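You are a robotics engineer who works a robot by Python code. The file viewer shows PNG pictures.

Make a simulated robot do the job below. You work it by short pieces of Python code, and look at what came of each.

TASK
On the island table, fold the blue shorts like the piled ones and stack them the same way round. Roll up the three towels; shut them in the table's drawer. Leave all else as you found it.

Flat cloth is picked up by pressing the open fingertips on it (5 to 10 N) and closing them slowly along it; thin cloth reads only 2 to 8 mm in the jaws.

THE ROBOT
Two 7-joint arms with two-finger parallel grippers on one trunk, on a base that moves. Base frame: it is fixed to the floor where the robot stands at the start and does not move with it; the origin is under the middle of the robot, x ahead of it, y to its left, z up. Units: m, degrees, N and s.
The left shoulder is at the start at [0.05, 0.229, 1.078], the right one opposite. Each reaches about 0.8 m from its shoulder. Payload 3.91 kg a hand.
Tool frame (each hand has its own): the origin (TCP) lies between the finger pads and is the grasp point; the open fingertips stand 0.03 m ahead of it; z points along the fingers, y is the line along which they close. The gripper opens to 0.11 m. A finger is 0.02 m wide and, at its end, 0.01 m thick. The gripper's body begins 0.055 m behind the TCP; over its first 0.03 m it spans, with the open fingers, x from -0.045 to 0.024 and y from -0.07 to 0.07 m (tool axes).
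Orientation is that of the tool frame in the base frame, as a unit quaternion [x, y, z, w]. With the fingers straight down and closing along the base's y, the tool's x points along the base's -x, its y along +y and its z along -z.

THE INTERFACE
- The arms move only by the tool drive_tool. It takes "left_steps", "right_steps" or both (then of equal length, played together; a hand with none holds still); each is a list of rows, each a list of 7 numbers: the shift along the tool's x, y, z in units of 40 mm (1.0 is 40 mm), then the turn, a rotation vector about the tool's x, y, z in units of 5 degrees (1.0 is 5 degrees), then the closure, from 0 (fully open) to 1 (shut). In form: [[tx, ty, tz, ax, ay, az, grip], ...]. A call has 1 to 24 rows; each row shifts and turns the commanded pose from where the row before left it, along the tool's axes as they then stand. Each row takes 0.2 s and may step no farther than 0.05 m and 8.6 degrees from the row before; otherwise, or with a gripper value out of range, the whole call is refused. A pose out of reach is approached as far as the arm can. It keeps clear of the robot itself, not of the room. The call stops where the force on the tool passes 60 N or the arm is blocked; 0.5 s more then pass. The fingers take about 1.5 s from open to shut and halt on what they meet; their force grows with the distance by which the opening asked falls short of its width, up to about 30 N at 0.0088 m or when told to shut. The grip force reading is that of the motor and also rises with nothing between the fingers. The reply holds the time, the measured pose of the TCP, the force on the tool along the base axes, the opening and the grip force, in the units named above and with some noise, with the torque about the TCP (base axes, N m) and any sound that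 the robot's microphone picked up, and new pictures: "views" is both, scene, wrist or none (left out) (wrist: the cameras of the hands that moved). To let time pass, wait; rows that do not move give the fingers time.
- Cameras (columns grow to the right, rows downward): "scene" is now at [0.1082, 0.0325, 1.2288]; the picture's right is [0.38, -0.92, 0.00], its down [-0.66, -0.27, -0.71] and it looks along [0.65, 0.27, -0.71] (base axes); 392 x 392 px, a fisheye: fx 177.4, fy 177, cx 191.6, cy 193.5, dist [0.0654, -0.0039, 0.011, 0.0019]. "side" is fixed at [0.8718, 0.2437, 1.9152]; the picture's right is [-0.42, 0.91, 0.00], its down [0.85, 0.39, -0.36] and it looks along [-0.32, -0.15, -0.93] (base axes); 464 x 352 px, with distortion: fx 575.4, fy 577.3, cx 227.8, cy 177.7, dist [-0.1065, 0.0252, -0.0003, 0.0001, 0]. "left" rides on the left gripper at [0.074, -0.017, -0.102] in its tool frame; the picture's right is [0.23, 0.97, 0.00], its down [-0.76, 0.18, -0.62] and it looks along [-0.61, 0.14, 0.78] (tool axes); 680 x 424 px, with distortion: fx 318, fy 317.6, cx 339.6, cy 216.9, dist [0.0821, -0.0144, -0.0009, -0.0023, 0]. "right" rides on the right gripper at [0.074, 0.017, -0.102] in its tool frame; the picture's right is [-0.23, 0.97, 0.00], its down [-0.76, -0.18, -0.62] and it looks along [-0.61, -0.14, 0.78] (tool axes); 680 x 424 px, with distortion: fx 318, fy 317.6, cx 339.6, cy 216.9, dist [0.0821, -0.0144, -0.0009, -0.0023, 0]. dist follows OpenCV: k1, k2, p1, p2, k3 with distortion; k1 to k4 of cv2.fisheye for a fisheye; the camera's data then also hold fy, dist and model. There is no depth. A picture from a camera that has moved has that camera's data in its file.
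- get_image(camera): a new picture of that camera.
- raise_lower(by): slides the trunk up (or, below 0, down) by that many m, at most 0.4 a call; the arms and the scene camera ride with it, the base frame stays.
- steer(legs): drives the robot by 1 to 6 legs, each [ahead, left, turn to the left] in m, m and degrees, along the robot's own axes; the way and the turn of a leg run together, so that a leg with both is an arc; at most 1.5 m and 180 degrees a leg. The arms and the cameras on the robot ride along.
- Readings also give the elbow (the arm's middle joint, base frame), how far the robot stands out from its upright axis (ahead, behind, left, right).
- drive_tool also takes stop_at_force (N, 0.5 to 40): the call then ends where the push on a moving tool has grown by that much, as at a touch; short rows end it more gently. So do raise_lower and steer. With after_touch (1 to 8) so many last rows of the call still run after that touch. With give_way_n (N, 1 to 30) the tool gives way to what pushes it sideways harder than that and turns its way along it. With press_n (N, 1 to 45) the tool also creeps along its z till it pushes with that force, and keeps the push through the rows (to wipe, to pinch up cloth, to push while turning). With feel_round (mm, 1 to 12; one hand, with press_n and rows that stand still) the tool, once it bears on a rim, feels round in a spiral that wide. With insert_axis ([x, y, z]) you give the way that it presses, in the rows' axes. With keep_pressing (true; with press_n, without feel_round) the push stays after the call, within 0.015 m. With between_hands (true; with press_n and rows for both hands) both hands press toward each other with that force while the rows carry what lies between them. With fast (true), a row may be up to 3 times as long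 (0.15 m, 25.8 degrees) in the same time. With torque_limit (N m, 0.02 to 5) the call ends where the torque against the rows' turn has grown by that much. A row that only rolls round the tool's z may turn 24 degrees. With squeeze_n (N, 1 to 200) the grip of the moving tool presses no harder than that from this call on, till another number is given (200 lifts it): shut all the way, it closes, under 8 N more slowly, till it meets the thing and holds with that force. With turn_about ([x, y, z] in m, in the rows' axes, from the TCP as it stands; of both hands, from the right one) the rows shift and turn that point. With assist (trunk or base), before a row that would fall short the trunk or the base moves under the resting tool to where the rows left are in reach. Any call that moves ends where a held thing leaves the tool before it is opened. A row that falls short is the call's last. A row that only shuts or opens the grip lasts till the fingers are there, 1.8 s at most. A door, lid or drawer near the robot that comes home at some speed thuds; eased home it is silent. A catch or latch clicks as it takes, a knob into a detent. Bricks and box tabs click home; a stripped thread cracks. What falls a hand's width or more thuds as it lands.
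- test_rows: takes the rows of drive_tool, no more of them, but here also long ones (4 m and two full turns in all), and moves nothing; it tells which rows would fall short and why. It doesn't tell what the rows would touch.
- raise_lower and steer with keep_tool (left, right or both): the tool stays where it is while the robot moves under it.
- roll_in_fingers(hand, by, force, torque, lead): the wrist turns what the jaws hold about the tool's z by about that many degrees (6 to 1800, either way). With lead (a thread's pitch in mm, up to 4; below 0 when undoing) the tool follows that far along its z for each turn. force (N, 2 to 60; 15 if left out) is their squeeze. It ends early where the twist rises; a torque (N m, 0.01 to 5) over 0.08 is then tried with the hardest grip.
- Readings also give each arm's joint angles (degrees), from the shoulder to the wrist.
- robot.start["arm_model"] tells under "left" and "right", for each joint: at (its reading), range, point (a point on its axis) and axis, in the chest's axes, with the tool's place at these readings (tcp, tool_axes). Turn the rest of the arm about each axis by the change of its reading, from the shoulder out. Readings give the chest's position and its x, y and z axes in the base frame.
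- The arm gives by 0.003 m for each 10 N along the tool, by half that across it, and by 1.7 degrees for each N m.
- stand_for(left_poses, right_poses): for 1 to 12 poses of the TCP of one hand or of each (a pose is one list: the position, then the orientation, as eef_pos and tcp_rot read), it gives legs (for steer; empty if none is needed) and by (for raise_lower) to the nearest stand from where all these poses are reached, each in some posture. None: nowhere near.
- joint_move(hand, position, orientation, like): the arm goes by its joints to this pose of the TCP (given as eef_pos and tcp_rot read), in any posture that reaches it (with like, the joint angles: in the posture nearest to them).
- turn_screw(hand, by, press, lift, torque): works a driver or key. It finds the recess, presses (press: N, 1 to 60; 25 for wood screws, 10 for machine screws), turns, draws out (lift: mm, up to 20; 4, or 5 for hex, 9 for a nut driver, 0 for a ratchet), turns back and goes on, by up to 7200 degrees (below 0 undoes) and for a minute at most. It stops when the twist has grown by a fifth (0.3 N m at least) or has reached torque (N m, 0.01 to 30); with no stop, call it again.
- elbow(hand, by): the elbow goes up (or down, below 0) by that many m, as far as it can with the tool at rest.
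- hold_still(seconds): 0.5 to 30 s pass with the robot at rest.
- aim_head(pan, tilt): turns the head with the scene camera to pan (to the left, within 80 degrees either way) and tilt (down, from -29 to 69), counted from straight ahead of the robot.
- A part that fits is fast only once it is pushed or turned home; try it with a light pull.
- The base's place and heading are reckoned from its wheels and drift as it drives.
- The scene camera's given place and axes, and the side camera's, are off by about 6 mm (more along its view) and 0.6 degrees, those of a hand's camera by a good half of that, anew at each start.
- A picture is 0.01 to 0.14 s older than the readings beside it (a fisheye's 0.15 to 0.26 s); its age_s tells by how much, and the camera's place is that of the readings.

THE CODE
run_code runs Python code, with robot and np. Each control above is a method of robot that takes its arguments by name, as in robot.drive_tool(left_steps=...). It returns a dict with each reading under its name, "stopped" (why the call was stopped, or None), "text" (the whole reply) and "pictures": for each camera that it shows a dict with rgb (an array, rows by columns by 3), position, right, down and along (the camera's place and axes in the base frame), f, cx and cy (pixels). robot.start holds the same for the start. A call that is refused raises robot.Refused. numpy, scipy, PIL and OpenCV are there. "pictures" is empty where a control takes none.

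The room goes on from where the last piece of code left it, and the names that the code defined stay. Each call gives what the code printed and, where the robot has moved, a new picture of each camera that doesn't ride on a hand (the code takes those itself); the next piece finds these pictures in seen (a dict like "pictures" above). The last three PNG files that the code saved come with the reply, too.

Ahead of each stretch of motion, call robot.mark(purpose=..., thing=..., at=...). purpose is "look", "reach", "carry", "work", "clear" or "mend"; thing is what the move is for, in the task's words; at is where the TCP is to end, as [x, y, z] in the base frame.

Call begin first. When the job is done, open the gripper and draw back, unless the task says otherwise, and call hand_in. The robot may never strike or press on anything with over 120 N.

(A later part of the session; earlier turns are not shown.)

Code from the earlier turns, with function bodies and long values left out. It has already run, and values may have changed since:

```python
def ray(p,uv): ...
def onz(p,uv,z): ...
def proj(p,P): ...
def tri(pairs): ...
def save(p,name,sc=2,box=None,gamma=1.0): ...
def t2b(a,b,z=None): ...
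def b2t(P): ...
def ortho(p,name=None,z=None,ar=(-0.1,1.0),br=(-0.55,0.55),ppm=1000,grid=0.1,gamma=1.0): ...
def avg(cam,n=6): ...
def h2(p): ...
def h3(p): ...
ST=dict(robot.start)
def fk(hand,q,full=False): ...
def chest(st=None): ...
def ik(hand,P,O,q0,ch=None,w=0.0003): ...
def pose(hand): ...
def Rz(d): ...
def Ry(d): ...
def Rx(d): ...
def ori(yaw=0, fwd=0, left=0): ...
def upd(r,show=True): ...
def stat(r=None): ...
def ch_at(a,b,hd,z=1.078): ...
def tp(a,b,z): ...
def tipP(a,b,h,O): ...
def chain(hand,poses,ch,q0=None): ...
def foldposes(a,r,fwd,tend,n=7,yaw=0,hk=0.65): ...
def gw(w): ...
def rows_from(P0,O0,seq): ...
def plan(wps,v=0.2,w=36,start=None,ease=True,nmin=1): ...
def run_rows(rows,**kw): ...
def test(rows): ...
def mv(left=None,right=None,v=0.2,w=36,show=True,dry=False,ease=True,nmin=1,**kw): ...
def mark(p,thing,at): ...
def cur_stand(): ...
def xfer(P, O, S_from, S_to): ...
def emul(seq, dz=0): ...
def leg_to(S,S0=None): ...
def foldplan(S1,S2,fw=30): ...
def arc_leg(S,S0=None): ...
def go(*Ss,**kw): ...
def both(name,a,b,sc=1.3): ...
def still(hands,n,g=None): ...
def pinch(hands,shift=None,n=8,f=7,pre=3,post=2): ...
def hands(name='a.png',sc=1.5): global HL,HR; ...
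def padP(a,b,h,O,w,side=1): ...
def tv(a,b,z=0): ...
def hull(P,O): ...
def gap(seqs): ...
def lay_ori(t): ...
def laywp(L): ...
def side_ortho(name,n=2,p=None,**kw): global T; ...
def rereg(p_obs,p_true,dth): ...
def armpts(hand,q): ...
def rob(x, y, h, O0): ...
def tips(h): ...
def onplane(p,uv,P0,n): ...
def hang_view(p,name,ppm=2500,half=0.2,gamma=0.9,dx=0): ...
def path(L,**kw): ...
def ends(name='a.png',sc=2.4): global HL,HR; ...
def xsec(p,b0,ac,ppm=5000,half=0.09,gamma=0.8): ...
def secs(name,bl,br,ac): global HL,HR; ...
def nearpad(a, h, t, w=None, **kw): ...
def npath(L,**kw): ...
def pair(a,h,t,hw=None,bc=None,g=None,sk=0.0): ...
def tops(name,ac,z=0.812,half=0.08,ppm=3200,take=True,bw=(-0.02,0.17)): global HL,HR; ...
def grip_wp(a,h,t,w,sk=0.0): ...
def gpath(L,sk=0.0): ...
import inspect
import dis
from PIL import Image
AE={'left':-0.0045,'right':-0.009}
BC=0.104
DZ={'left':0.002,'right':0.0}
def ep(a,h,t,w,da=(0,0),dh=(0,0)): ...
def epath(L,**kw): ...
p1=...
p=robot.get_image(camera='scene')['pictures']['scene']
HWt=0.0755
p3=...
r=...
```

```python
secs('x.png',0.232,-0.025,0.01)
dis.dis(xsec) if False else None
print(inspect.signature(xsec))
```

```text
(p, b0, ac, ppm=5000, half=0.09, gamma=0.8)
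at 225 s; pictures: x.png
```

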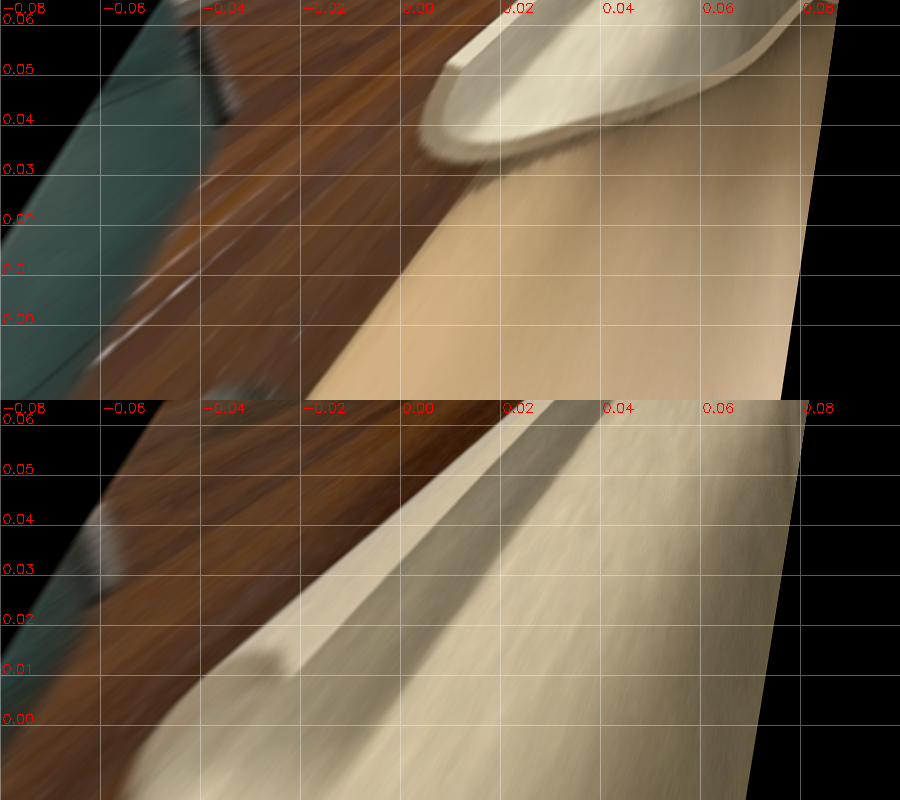

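```python
pl=avg('left',2); pr=avg('right',2)
print(b2t(pl['position']),b2t(pr['position']))
ortho(pl,'l.png',z=0.81,ar=(-0.06,0.14),br=(0.08,0.28),ppm=4000,grid=0.01)
ortho(pr,'r.png',z=0.81,ar=(-0.06,0.14),br=(-0.07,0.13),ppm=4000,grid=0.01)
side_ortho('s0.png',n=4,ar=(-0.08,0.26),br=(-0.08,0.27),ppm=2800,grid=0.02)
```

```text
[0.0788 0.2537 0.9142] [ 0.0738 -0.0457  0.9123]
at 225 s; pictures: l.png, r.png, s0.png
```

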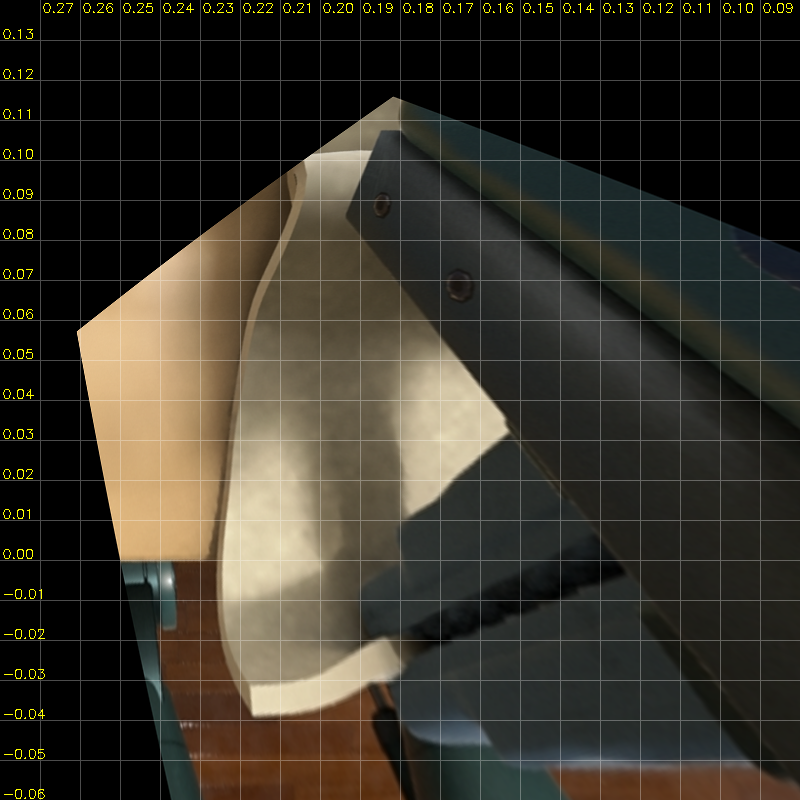

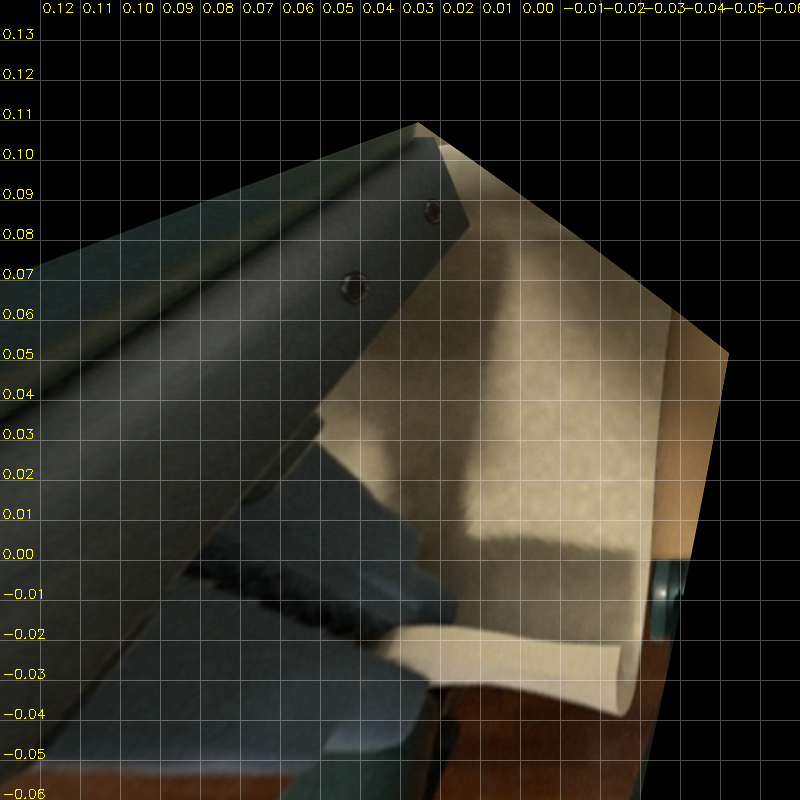

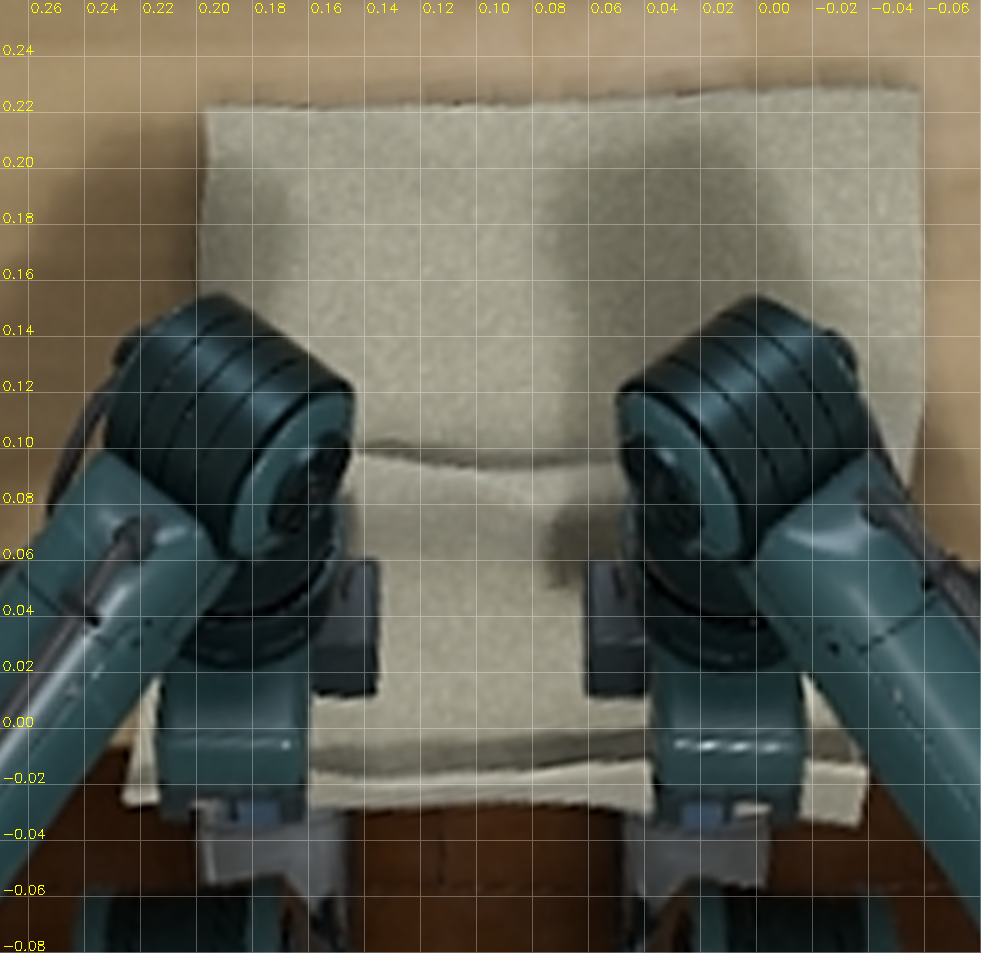

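```python
p4=epath([(-0.018,0.021,-52,0),(-0.005,0.021,-52,0),(0.009,0.018,-51,0)])
r=mv(**p4,dry=True,v=0.06)
if 'every row' in r['text']:
    mark('work','beige towel',p4['left'][-1][0])
    r=mv(**p4,v=0.06)
side_ortho('s0.png',n=3,ar=(-0.08,0.26),br=(-0.08,0.27),ppm=2800,grid=0.02)
hands('a.png')
```

```text
5 rows: every row is in reach
l tab [0.0282 0.1796 0.8398] z [-0.7804  0.0028 -0.6253] F [-1.0, -0.3, 1.2] w 0.0026 gf 30.1 q [  67    1  -92   31  107 -114  -57]
r tab [0.0235 0.0291 0.8376] z [-0.7797  0.0014 -0.6261] F [1.9, -2.4, 1.1] w 0.0032 gf 29.8 q [  66    0  -90   32  105 -113  -55]
base [-0.4067  0.0972] 0.0 chest z 1.1861 t 226.4
  > left joints allow a turn about the tool's z of: [110.0, -230.0]
  > right joints allow a turn about the tool's z of: [230.0, -110.0]
  err left 1.0 mm 0.4 deg
  err right 0.9 mm 0.3 deg
at 226 s; pictures: scene, side, s0.png, a.png
```

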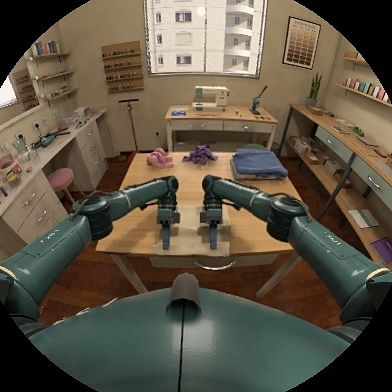

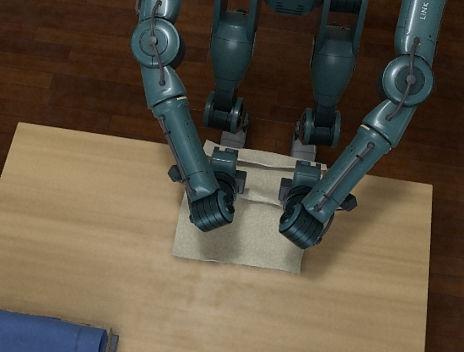

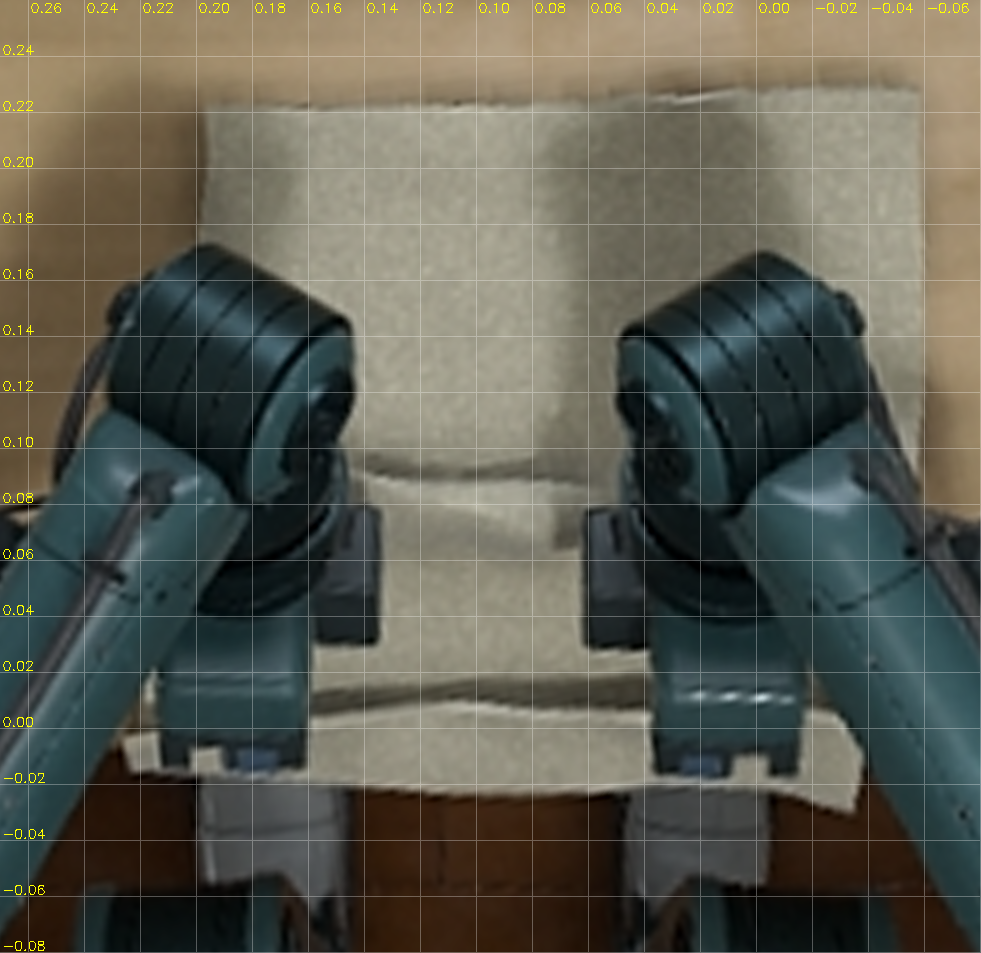

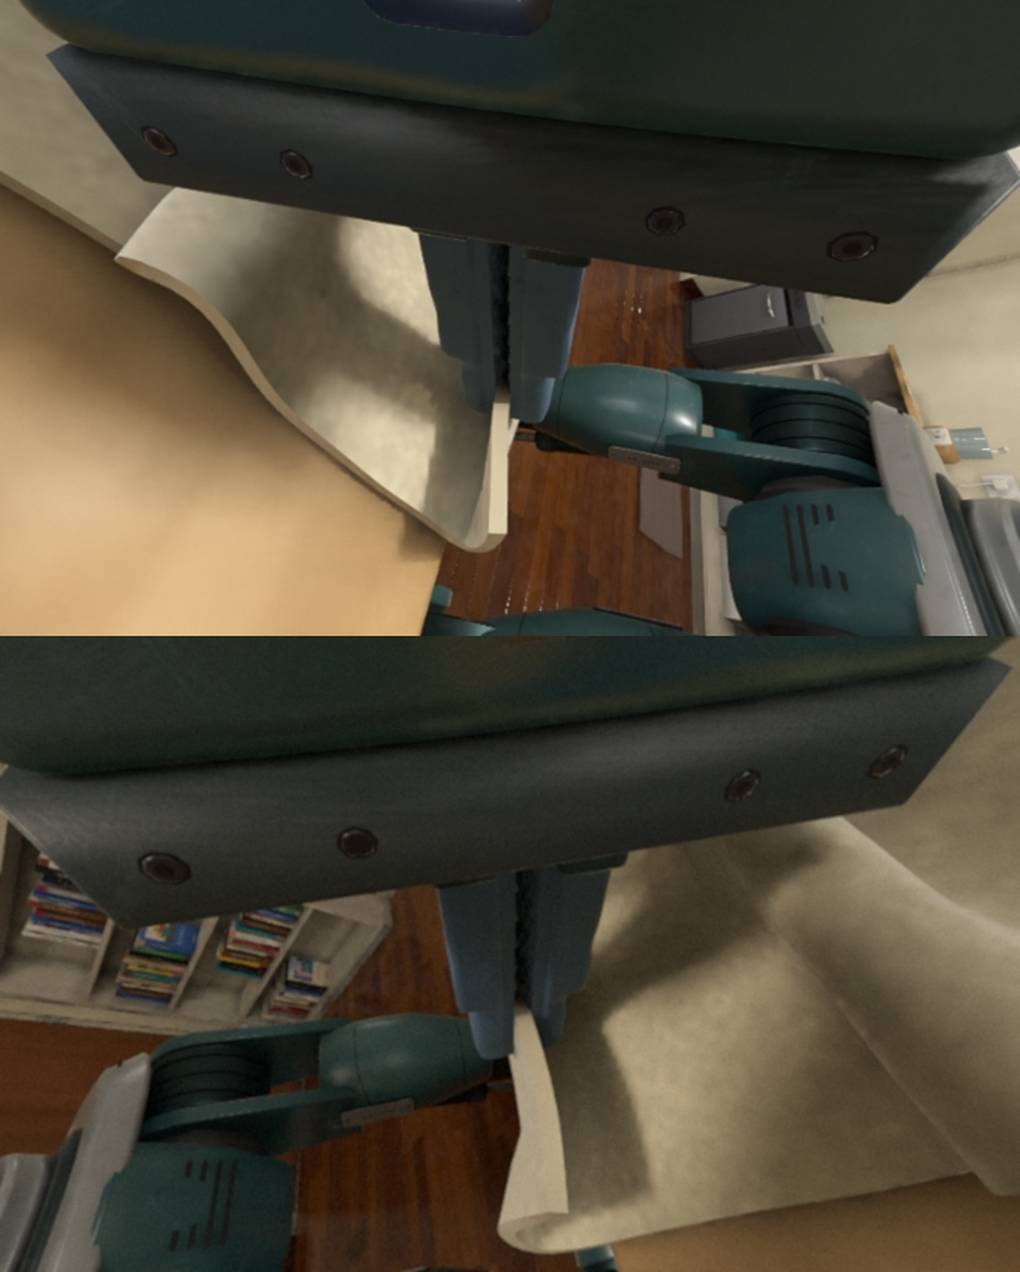

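```python
mark('work','beige towel',ep(0.004,0.018,-51,0)[0][0])
r=mv(**epath([(0.006,0.018,-51,0)],da=(-0.007,0)),v=0.04,show=False)
r=mv(**epath([(0.006,0.018,-51,0.013)],da=(-0.007,0)),show=False)
print(ST['left_grip_width'],ST['right_grip_width'])
p5=epath([(0.018,0.030,-48,0.013),(0.018,0.046,-30,0.02),(0.0,0.052,-5,0.03)],da=(-0.005,0))
mark('clear','beige towel',p5['left'][-1][0])
r=mv(**p5,v=0.1,w=40)
side_ortho('s0.png',n=3,ar=(-0.08,0.26),br=(-0.08,0.27),ppm=2800,grid=0.02)
hands('a.png')
```

```text
0.0125 0.0131
l tab [-0.0067  0.1792  0.8847] z [-0.0883  0.0021 -0.9961] F [0.0, 0.1, 0.4] w 0.0288 gf 0.0 q [ 76  29 -93 103  80 -84 -15]
r tab [-0.0069  0.0289  0.8818] z [-0.0823  0.0043 -0.9966] F [0.5, -0.6, 0.0] w 0.0291 gf 0.1 q [ 74  28 -92 102  79 -85 -15]
base [-0.4067  0.0972] 0.0 chest z 1.1864 t 230.1
  > left joints allow a turn about the tool's z of: [150.0, -190.0]
  > right joints allow a turn about the tool's z of: [190.0, -150.0]
  err left 0.9 mm 0.3 deg
  err right 0.7 mm 0.4 deg
at 231 s; pictures: scene, side, s0.png, a.png
```

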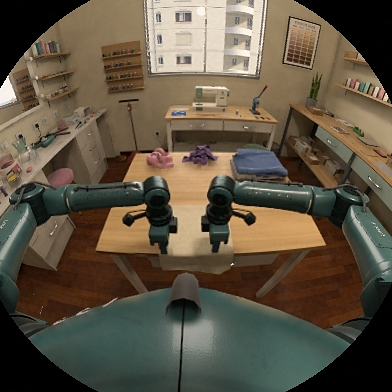

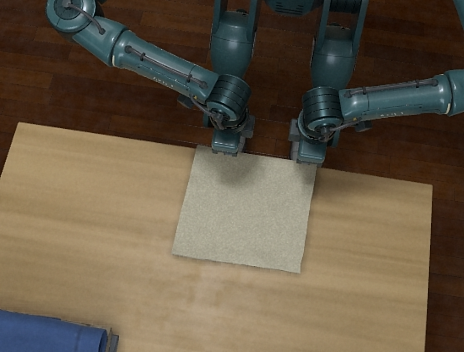

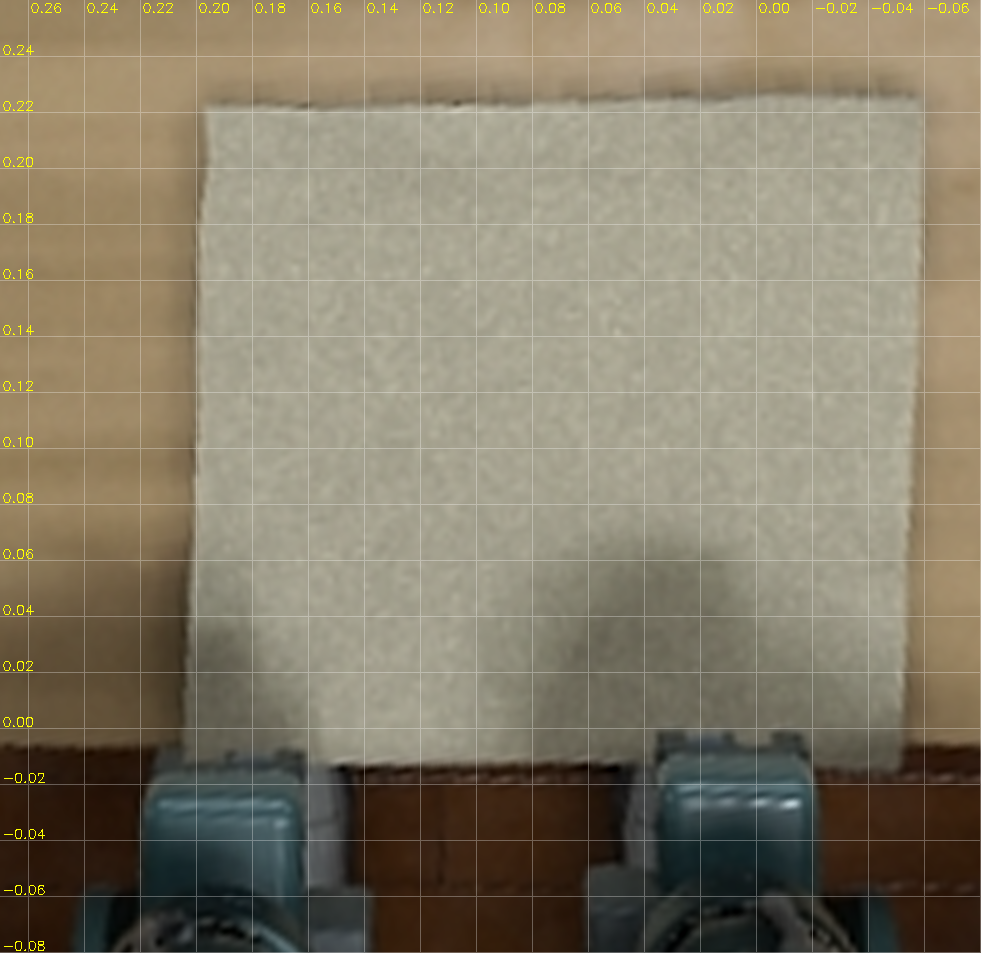

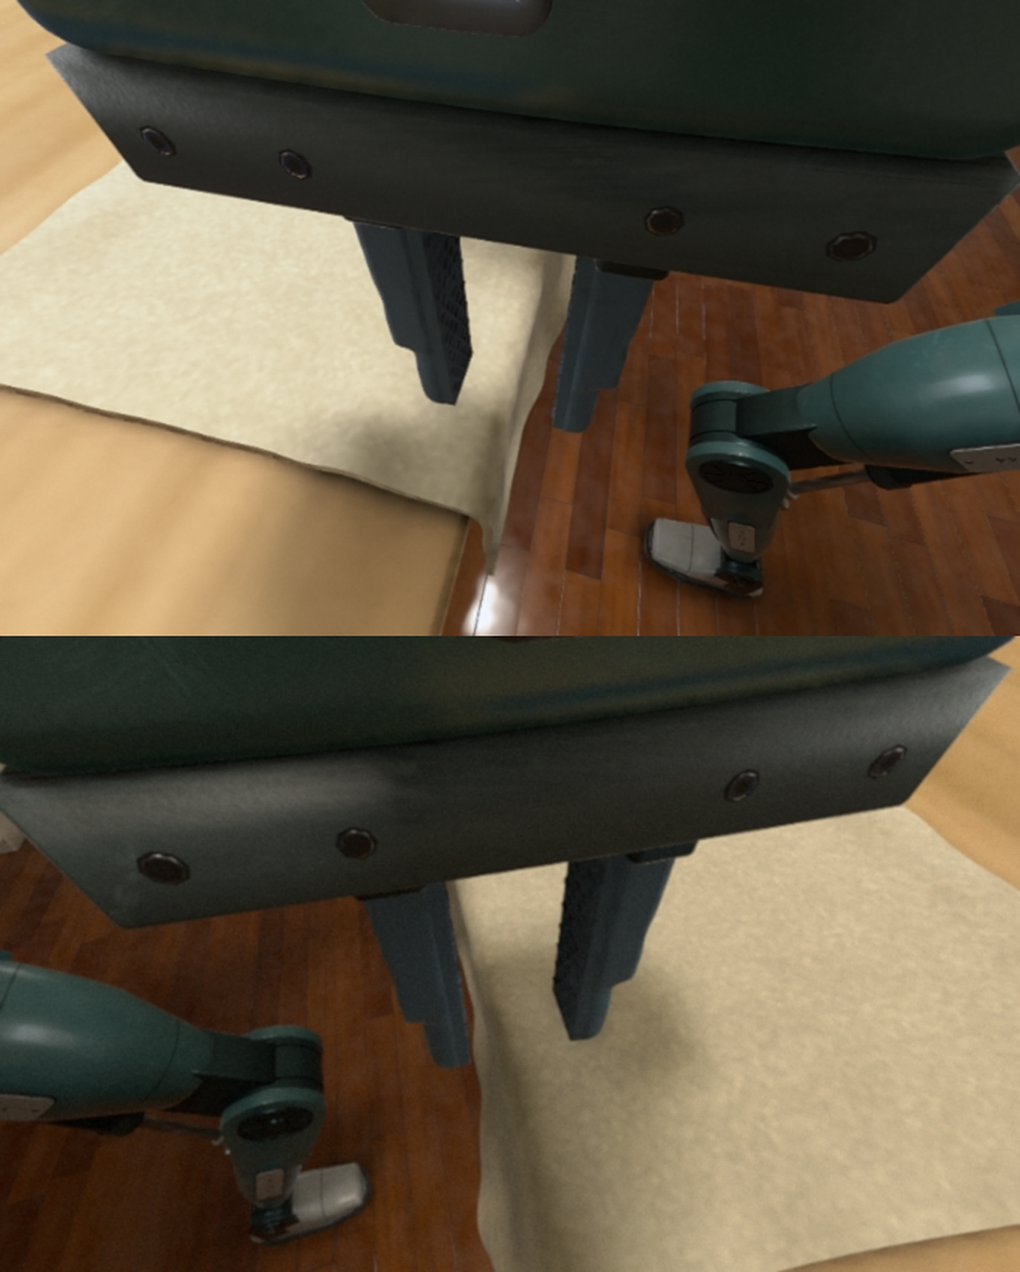

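```python
q0=np.array(ST['left_joint angles'])
for z in (1.12,1.187,1.25):
  for A in (-0.31,-0.33,-0.35,-0.37):
    ch=ch_at(A,BC,0,z)
    q=q0.copy(); last=None
    for t in np.arange(0,95,5):
        P,O,_=ep(0.0,0.0,t,0)[0]
        q,e,er=ik('left',P,O,q,ch)
        if e>0.002 or er>0.5: break
        last=(int(t),np.round(q).astype(int).tolist())
    q=q0.copy(); la=None
    for a in np.arange(0.05,0.35,0.01):
        P,O,_=ep(a,0.0,0,0)[0]
        q,e,er=ik('left',P,O,q,ch)
        if e>0.002 or er>0.5 or q[3]<20: break
        la=round(a,2)
    q=q0.copy(); ln=None
    for t in np.arange(0,-75,-5):
        P,O,_=ep(0.03,0.02,t,0)[0]
        q,e,er=ik('left',P,O,q,ch)
        if e>0.002 or er>0.5: break
        ln=int(t)
    print(z,A,'max tilt',last,'vertical reach a',la,'neg tilt at a=.03',ln)
p=robot.get_image(camera='scene')['pictures']['scene']; save(p,'sc.png',5,box=(120,150,280,290))
```

```text
1.12 -0.31 max tilt (55, [86, -5, -142, 138, 24, -113, 68]) vertical reach a 0.32 neg tilt at a=.03 -70
1.12 -0.33 max tilt (60, [87, -7, -145, 135, 22, -113, 70]) vertical reach a 0.3 neg tilt at a=.03 -70
1.12 -0.35 max tilt (90, [41, 24, -121, 115, -59, -113, 16]) vertical reach a 0.28 neg tilt at a=.03 -65
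1.12 -0.37 max tilt (90, [46, 23, -122, 114, -53, -113, 19]) vertical reach a 0.26 neg tilt at a=.03 -60
1.187 -0.31 max tilt (90, [31, 21, -122, 102, -63, -113, 23]) vertical reach a 0.3 neg tilt at a=.03 -70
1.187 -0.33 max tilt (90, [36, 20, -124, 101, -59, -113, 26]) vertical reach a 0.28 neg tilt at a=.03 -65
1.187 -0.35 max tilt (90, [40, 19, -126, 100, -54, -113, 29]) vertical reach a 0.26 neg tilt at a=.03 -60
1.187 -0.37 max tilt (90, [44, 17, -129, 99, -48, -113, 32]) vertical reach a 0.24 neg tilt at a=.03 -55
1.25 -0.31 max tilt (90, [30, 15, -128, 86, -56, -113, 36]) vertical reach a 0.28 neg tilt at a=.03 -65
1.25 -0.33 max tilt (90, [34, 13, -130, 85, -51, -113, 39]) vertical reach a 0.26 neg tilt at a=.03 -60
1.25 -0.35 max tilt (90, [37, 12, -132, 84, -47, -112, 41]) vertical reach a 0.24 neg tilt at a=.03 -55
1.25 -0.37 max tilt (90, [38, 13, -130, 83, -47, -109, 41]) vertical reach a 0.22 neg tilt at a=.03 -50
at 231 s; pictures: sc.png
```

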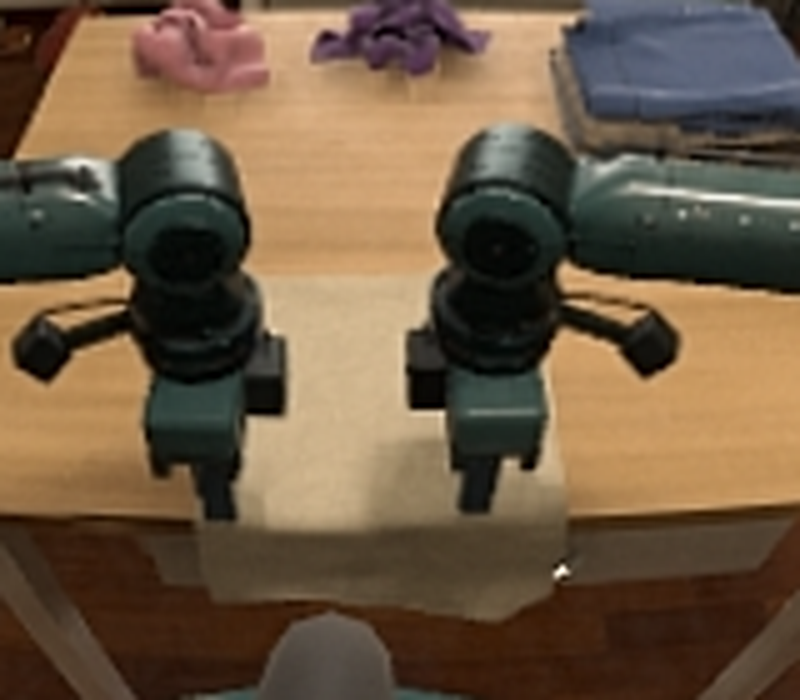

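```python
BC=0.079; HWt=0.075
p6=epath([(0.06,0.075,0,0.032),(0.17,0.085,0,0.032)])
mark('reach','beige towel',ep(0.207,0.004,0,0.032)[0][0])
r=mv(**p6,show=False)
r=robot.raise_lower(by=-0.05); upd(r)
pl=avg('left',2); pr=avg('right',2)
ortho(pl,'l.png',z=0.804,ar=(0.12,0.28),br=(0.06,0.26),ppm=4000,grid=0.01)
ortho(pr,'r.png',z=0.804,ar=(0.12,0.28),br=(-0.10,0.10),ppm=4000,grid=0.01)
```

```text
l tab [0.165  0.1536 0.8676] z [ 0.0019 -0.006  -1.    ] F [0.1, 0.4, 0.6] w 0.032 gf 0.1 q [ 81  10 -90  57  84 -84 -43]
r tab [0.1614 0.0032 0.8653] z [-0.004  0.002 -1.   ] F [0.2, -0.1, -0.1] w 0.032 gf 0.1 q [ 80  17 -88  63  82 -85 -44]
base [-0.4067  0.0972] 0.0 chest z 1.1391 t 233.6
at 234 s; pictures: scene, side, l.png, r.png
```

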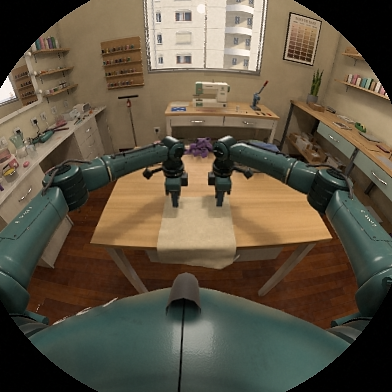

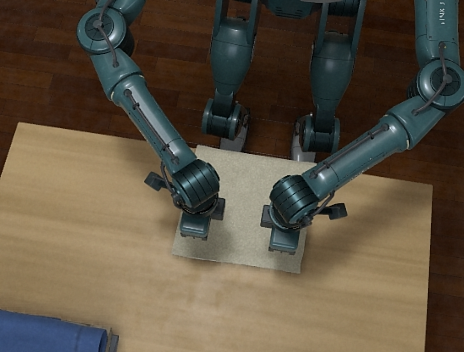

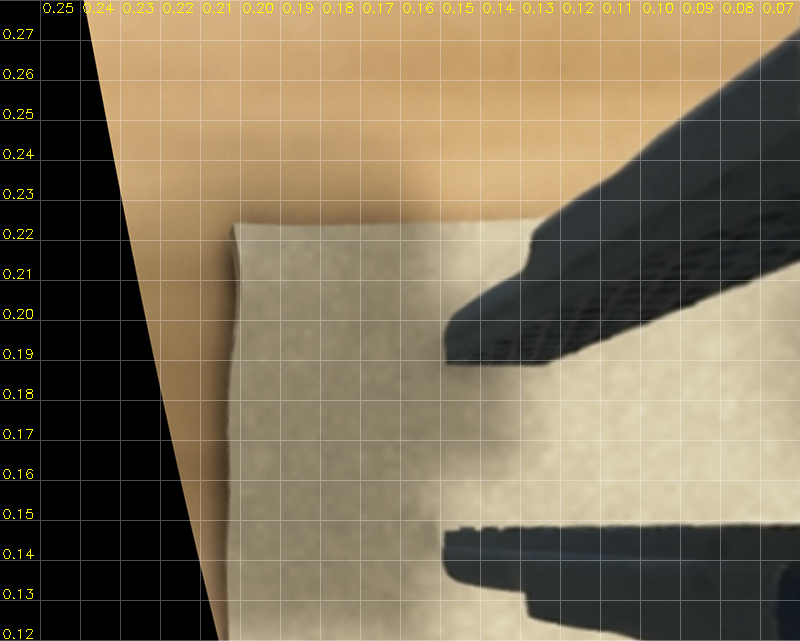

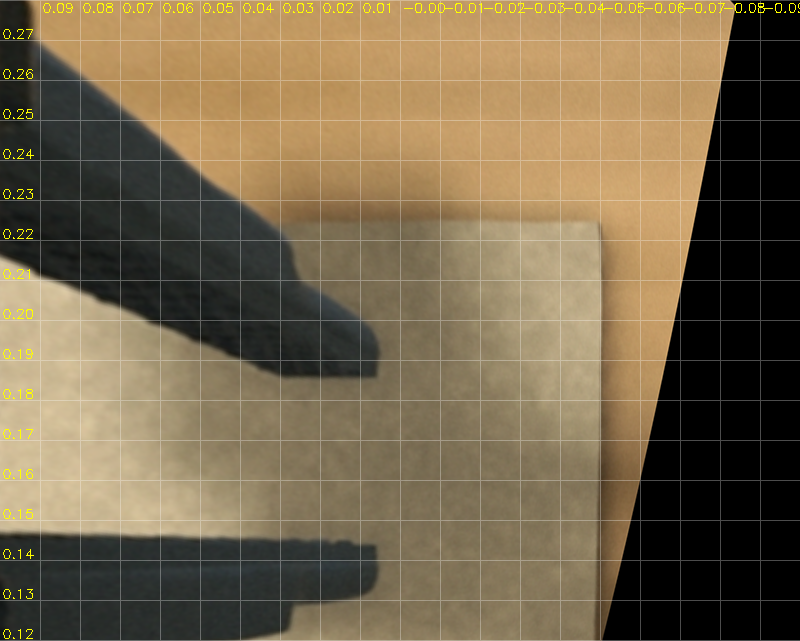

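```python
BC=0.076; HWt=0.078
ac=0.2245-0.007-0.019
p7=epath([(ac+0.0045-0.005,0.024,0,0.038),(ac+0.0045,0.007,0,0.038)],da=(0,0.005),dh=(0.001,0))
r=mv(**p7,dry=True)
mark('reach','beige towel',p7['left'][-1][0])
r=mv(**p7,v=0.1)
mark('work','beige towel',p7['left'][-1][0])
r=pinch(['left','right'])
hands('a.png')
side_ortho('s0.png',n=3,ar=(-0.08,0.28),br=(-0.1,0.25),ppm=2600,grid=0.02)
```

```text
2 rows: every row is in reach
l tab [0.199  0.1544 0.8388] z [-0.0024  0.0032 -1.    ] F [0.2, 0.1, 0.5] w 0.0378 gf 0.2 q [ 79   0 -90  36  83 -81 -54]
r tab [ 0.1986 -0.0021  0.8362] z [ 0.004 -0.002 -1.   ] F [0.4, -0.5, 0.0] w 0.039 gf 0.1 q [ 78   9 -88  44  81 -82 -54]
base [-0.4067  0.0972] 0.0 chest z 1.1391 t 235.0
  > left joints allow a turn about the tool's z of: [110.0, -220.0]
  > right joints allow a turn about the tool's z of: [230.0, -110.0]
  err left 1.3 mm 0.3 deg
  err right 0.9 mm 0.3 deg
l tab [0.1986 0.1537 0.8364] z [ 0.0072  0.0003 -1.    ] F [-0.5, -0.7, 8.5] w 0.0045 gf 20.4 q [ 78   0 -89  36  82 -80 -54]
r tab [ 0.198  -0.0013  0.8312] z [ 0.0093  0.0043 -0.9999] F [0.3, 0.1, 6.7] w 0.0029 gf 29.7 q [ 77   9 -87  44  80 -81 -54]
base [-0.4067  0.0972] 0.0 chest z 1.1392 t 238.6
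  > left_mean force: [-0.24, -0.16, 6.2]
  > right_mean force: [-0.09, -0.58, 5.86]
  > left joints allow a turn about the tool's z of: [110.0, -230.0]
  > right joints allow a turn about the tool's z of: [230.0, -110.0]
at 239 s; pictures: scene, side, a.png, s0.png
```

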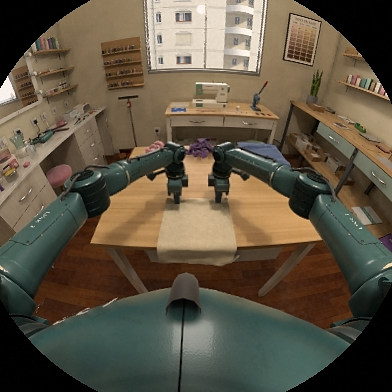

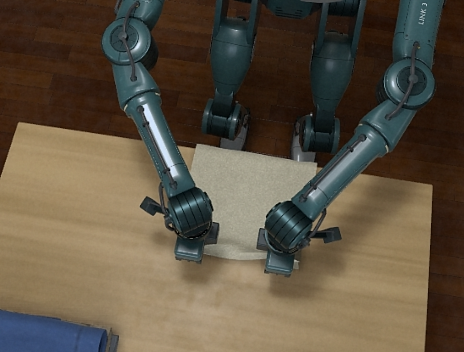

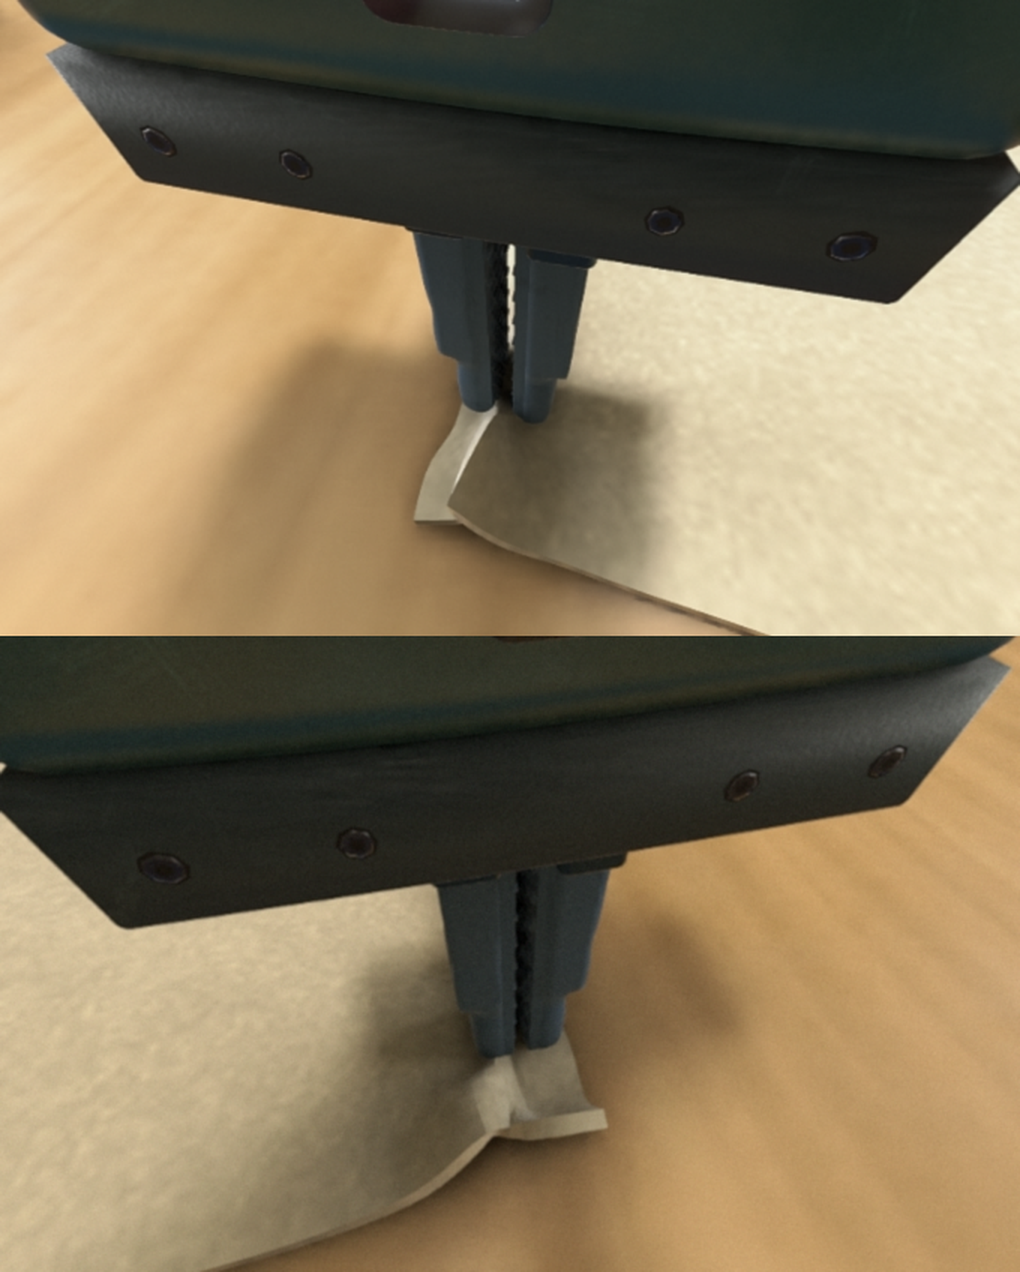

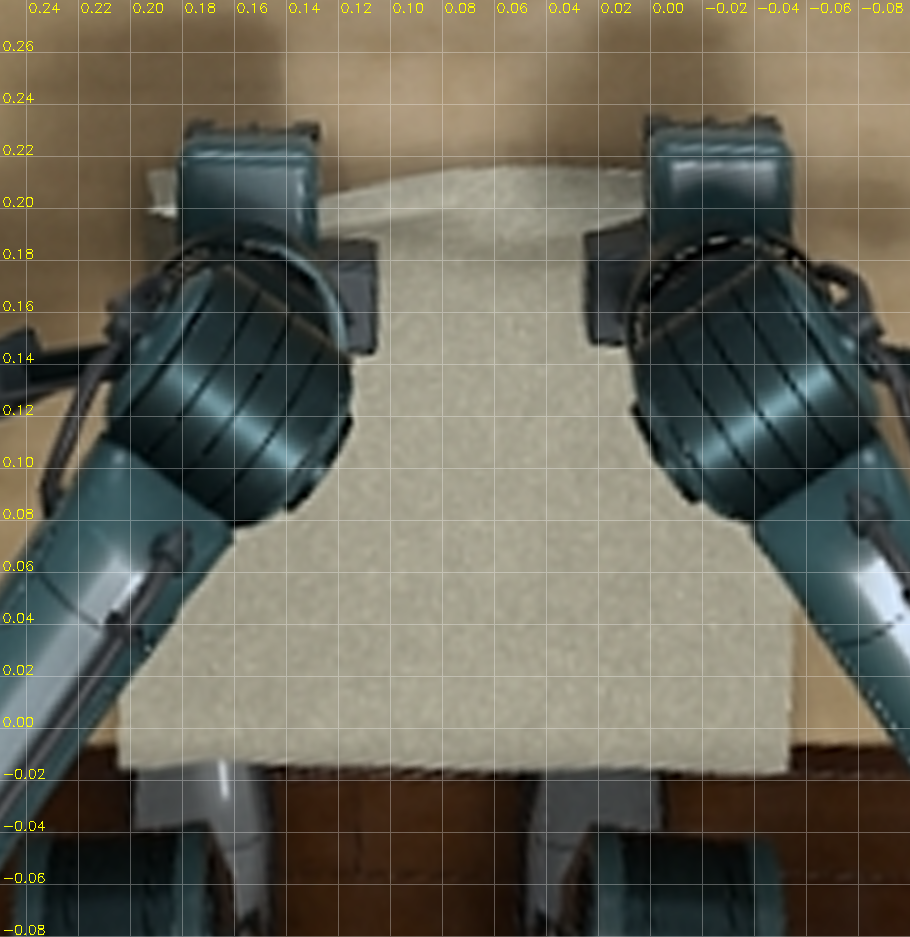

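```python
p8=epath([(0.205,0.05,3,0),(0.225,0.16,12,0),(0.262,0.27,24,0),(0.285,0.315,30,0)],da=(0,0.003))
r=mv(**p8,dry=True)
if 'every row' in r['text']:
    mark('work','beige towel',p8['left'][-1][0])
    r=mv(**p8,v=0.15)
p=robot.get_image(camera='scene')['pictures']['scene']; save(p,'sc.png',4,box=(110,60,290,280))
hands('a.png')
```

```text
9 rows: every row is in reach
l tab [0.2679 0.1539 1.1381] z [ 0.4902  0.0017 -0.8716] F [0.7, -0.4, 0.5] w 0.0042 gf 20.0 q [104   3 -82  42  75 -84 -51]
r tab [ 0.2669 -0.0006  1.1363] z [ 0.4902 -0.0013 -0.8716] F [-1.2, 1.5, -0.6] w 0.0026 gf 30.0 q [103  11 -79  50  72 -85 -52]
base [-0.4067  0.0972] 0.0 chest z 1.1375 t 241.5
  > left joints allow a turn about the tool's z of: [120.0, -220.0]
  > right joints allow a turn about the tool's z of: [230.0, -120.0]
  err left 5.4 mm 0.7 deg
  err right 5.7 mm 0.7 deg
at 242 s; pictures: scene, side, sc.png, a.png
```

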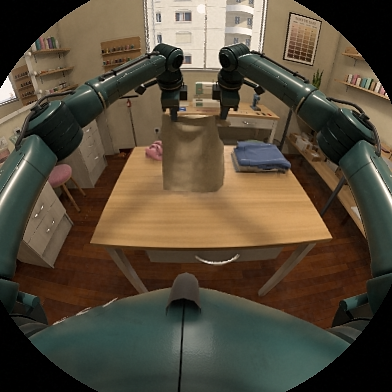

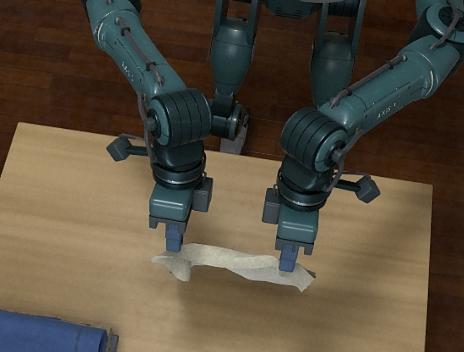

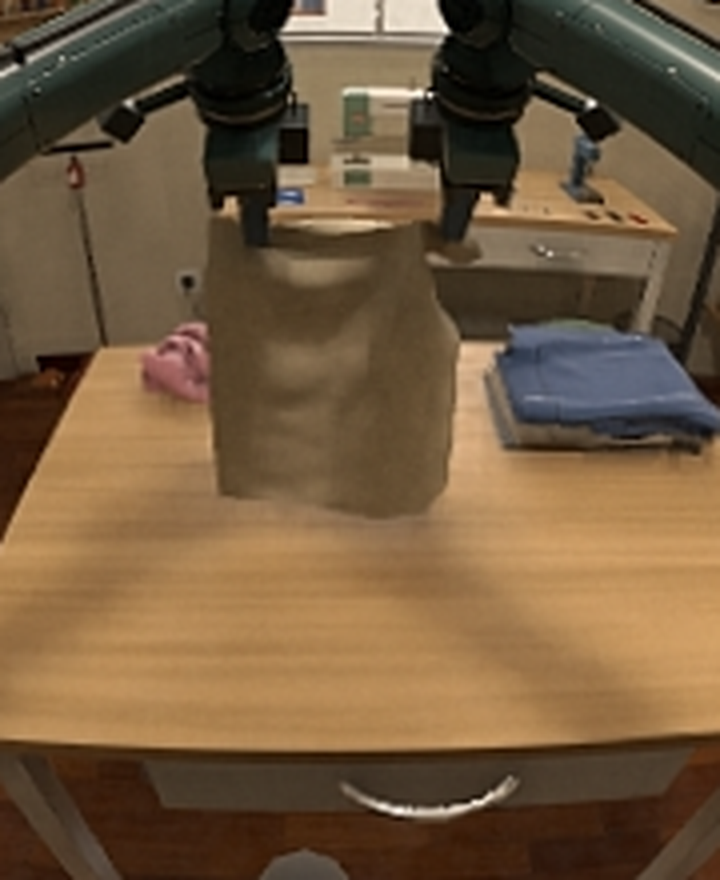

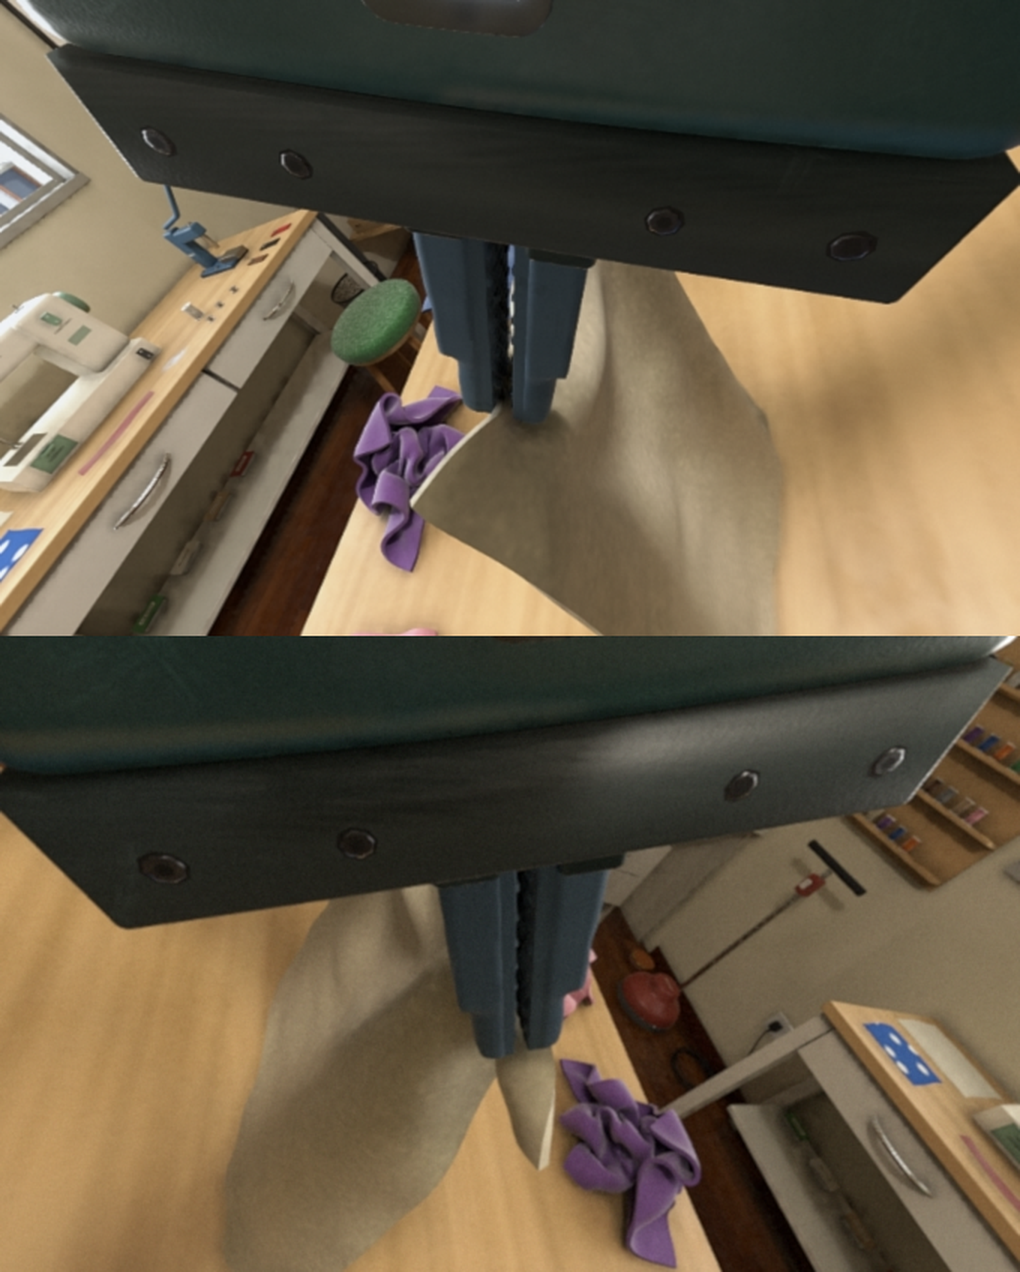

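```python
import time
time.sleep(2.5)
p=avg('scene',3); save(p,'sc.png',8,box=(145,90,245,205),gamma=0.7)
s=avg('side',3); save(s,'sd.png',5,box=(130,200,340,320))
pl=avg('left',2); pr=avg('right',2)
Image.fromarray(np.vstack([np.array(Image.fromarray(np.clip(255*(x['rgb'][160:424,170:520]/255.)**0.7,0,255).astype(np.uint8)).resize((875,660),Image.LANCZOS)) for x in (pl,pr)])).save('a.png')
```

```text
at 245 s; pictures: sc.png, sd.png, a.png
```

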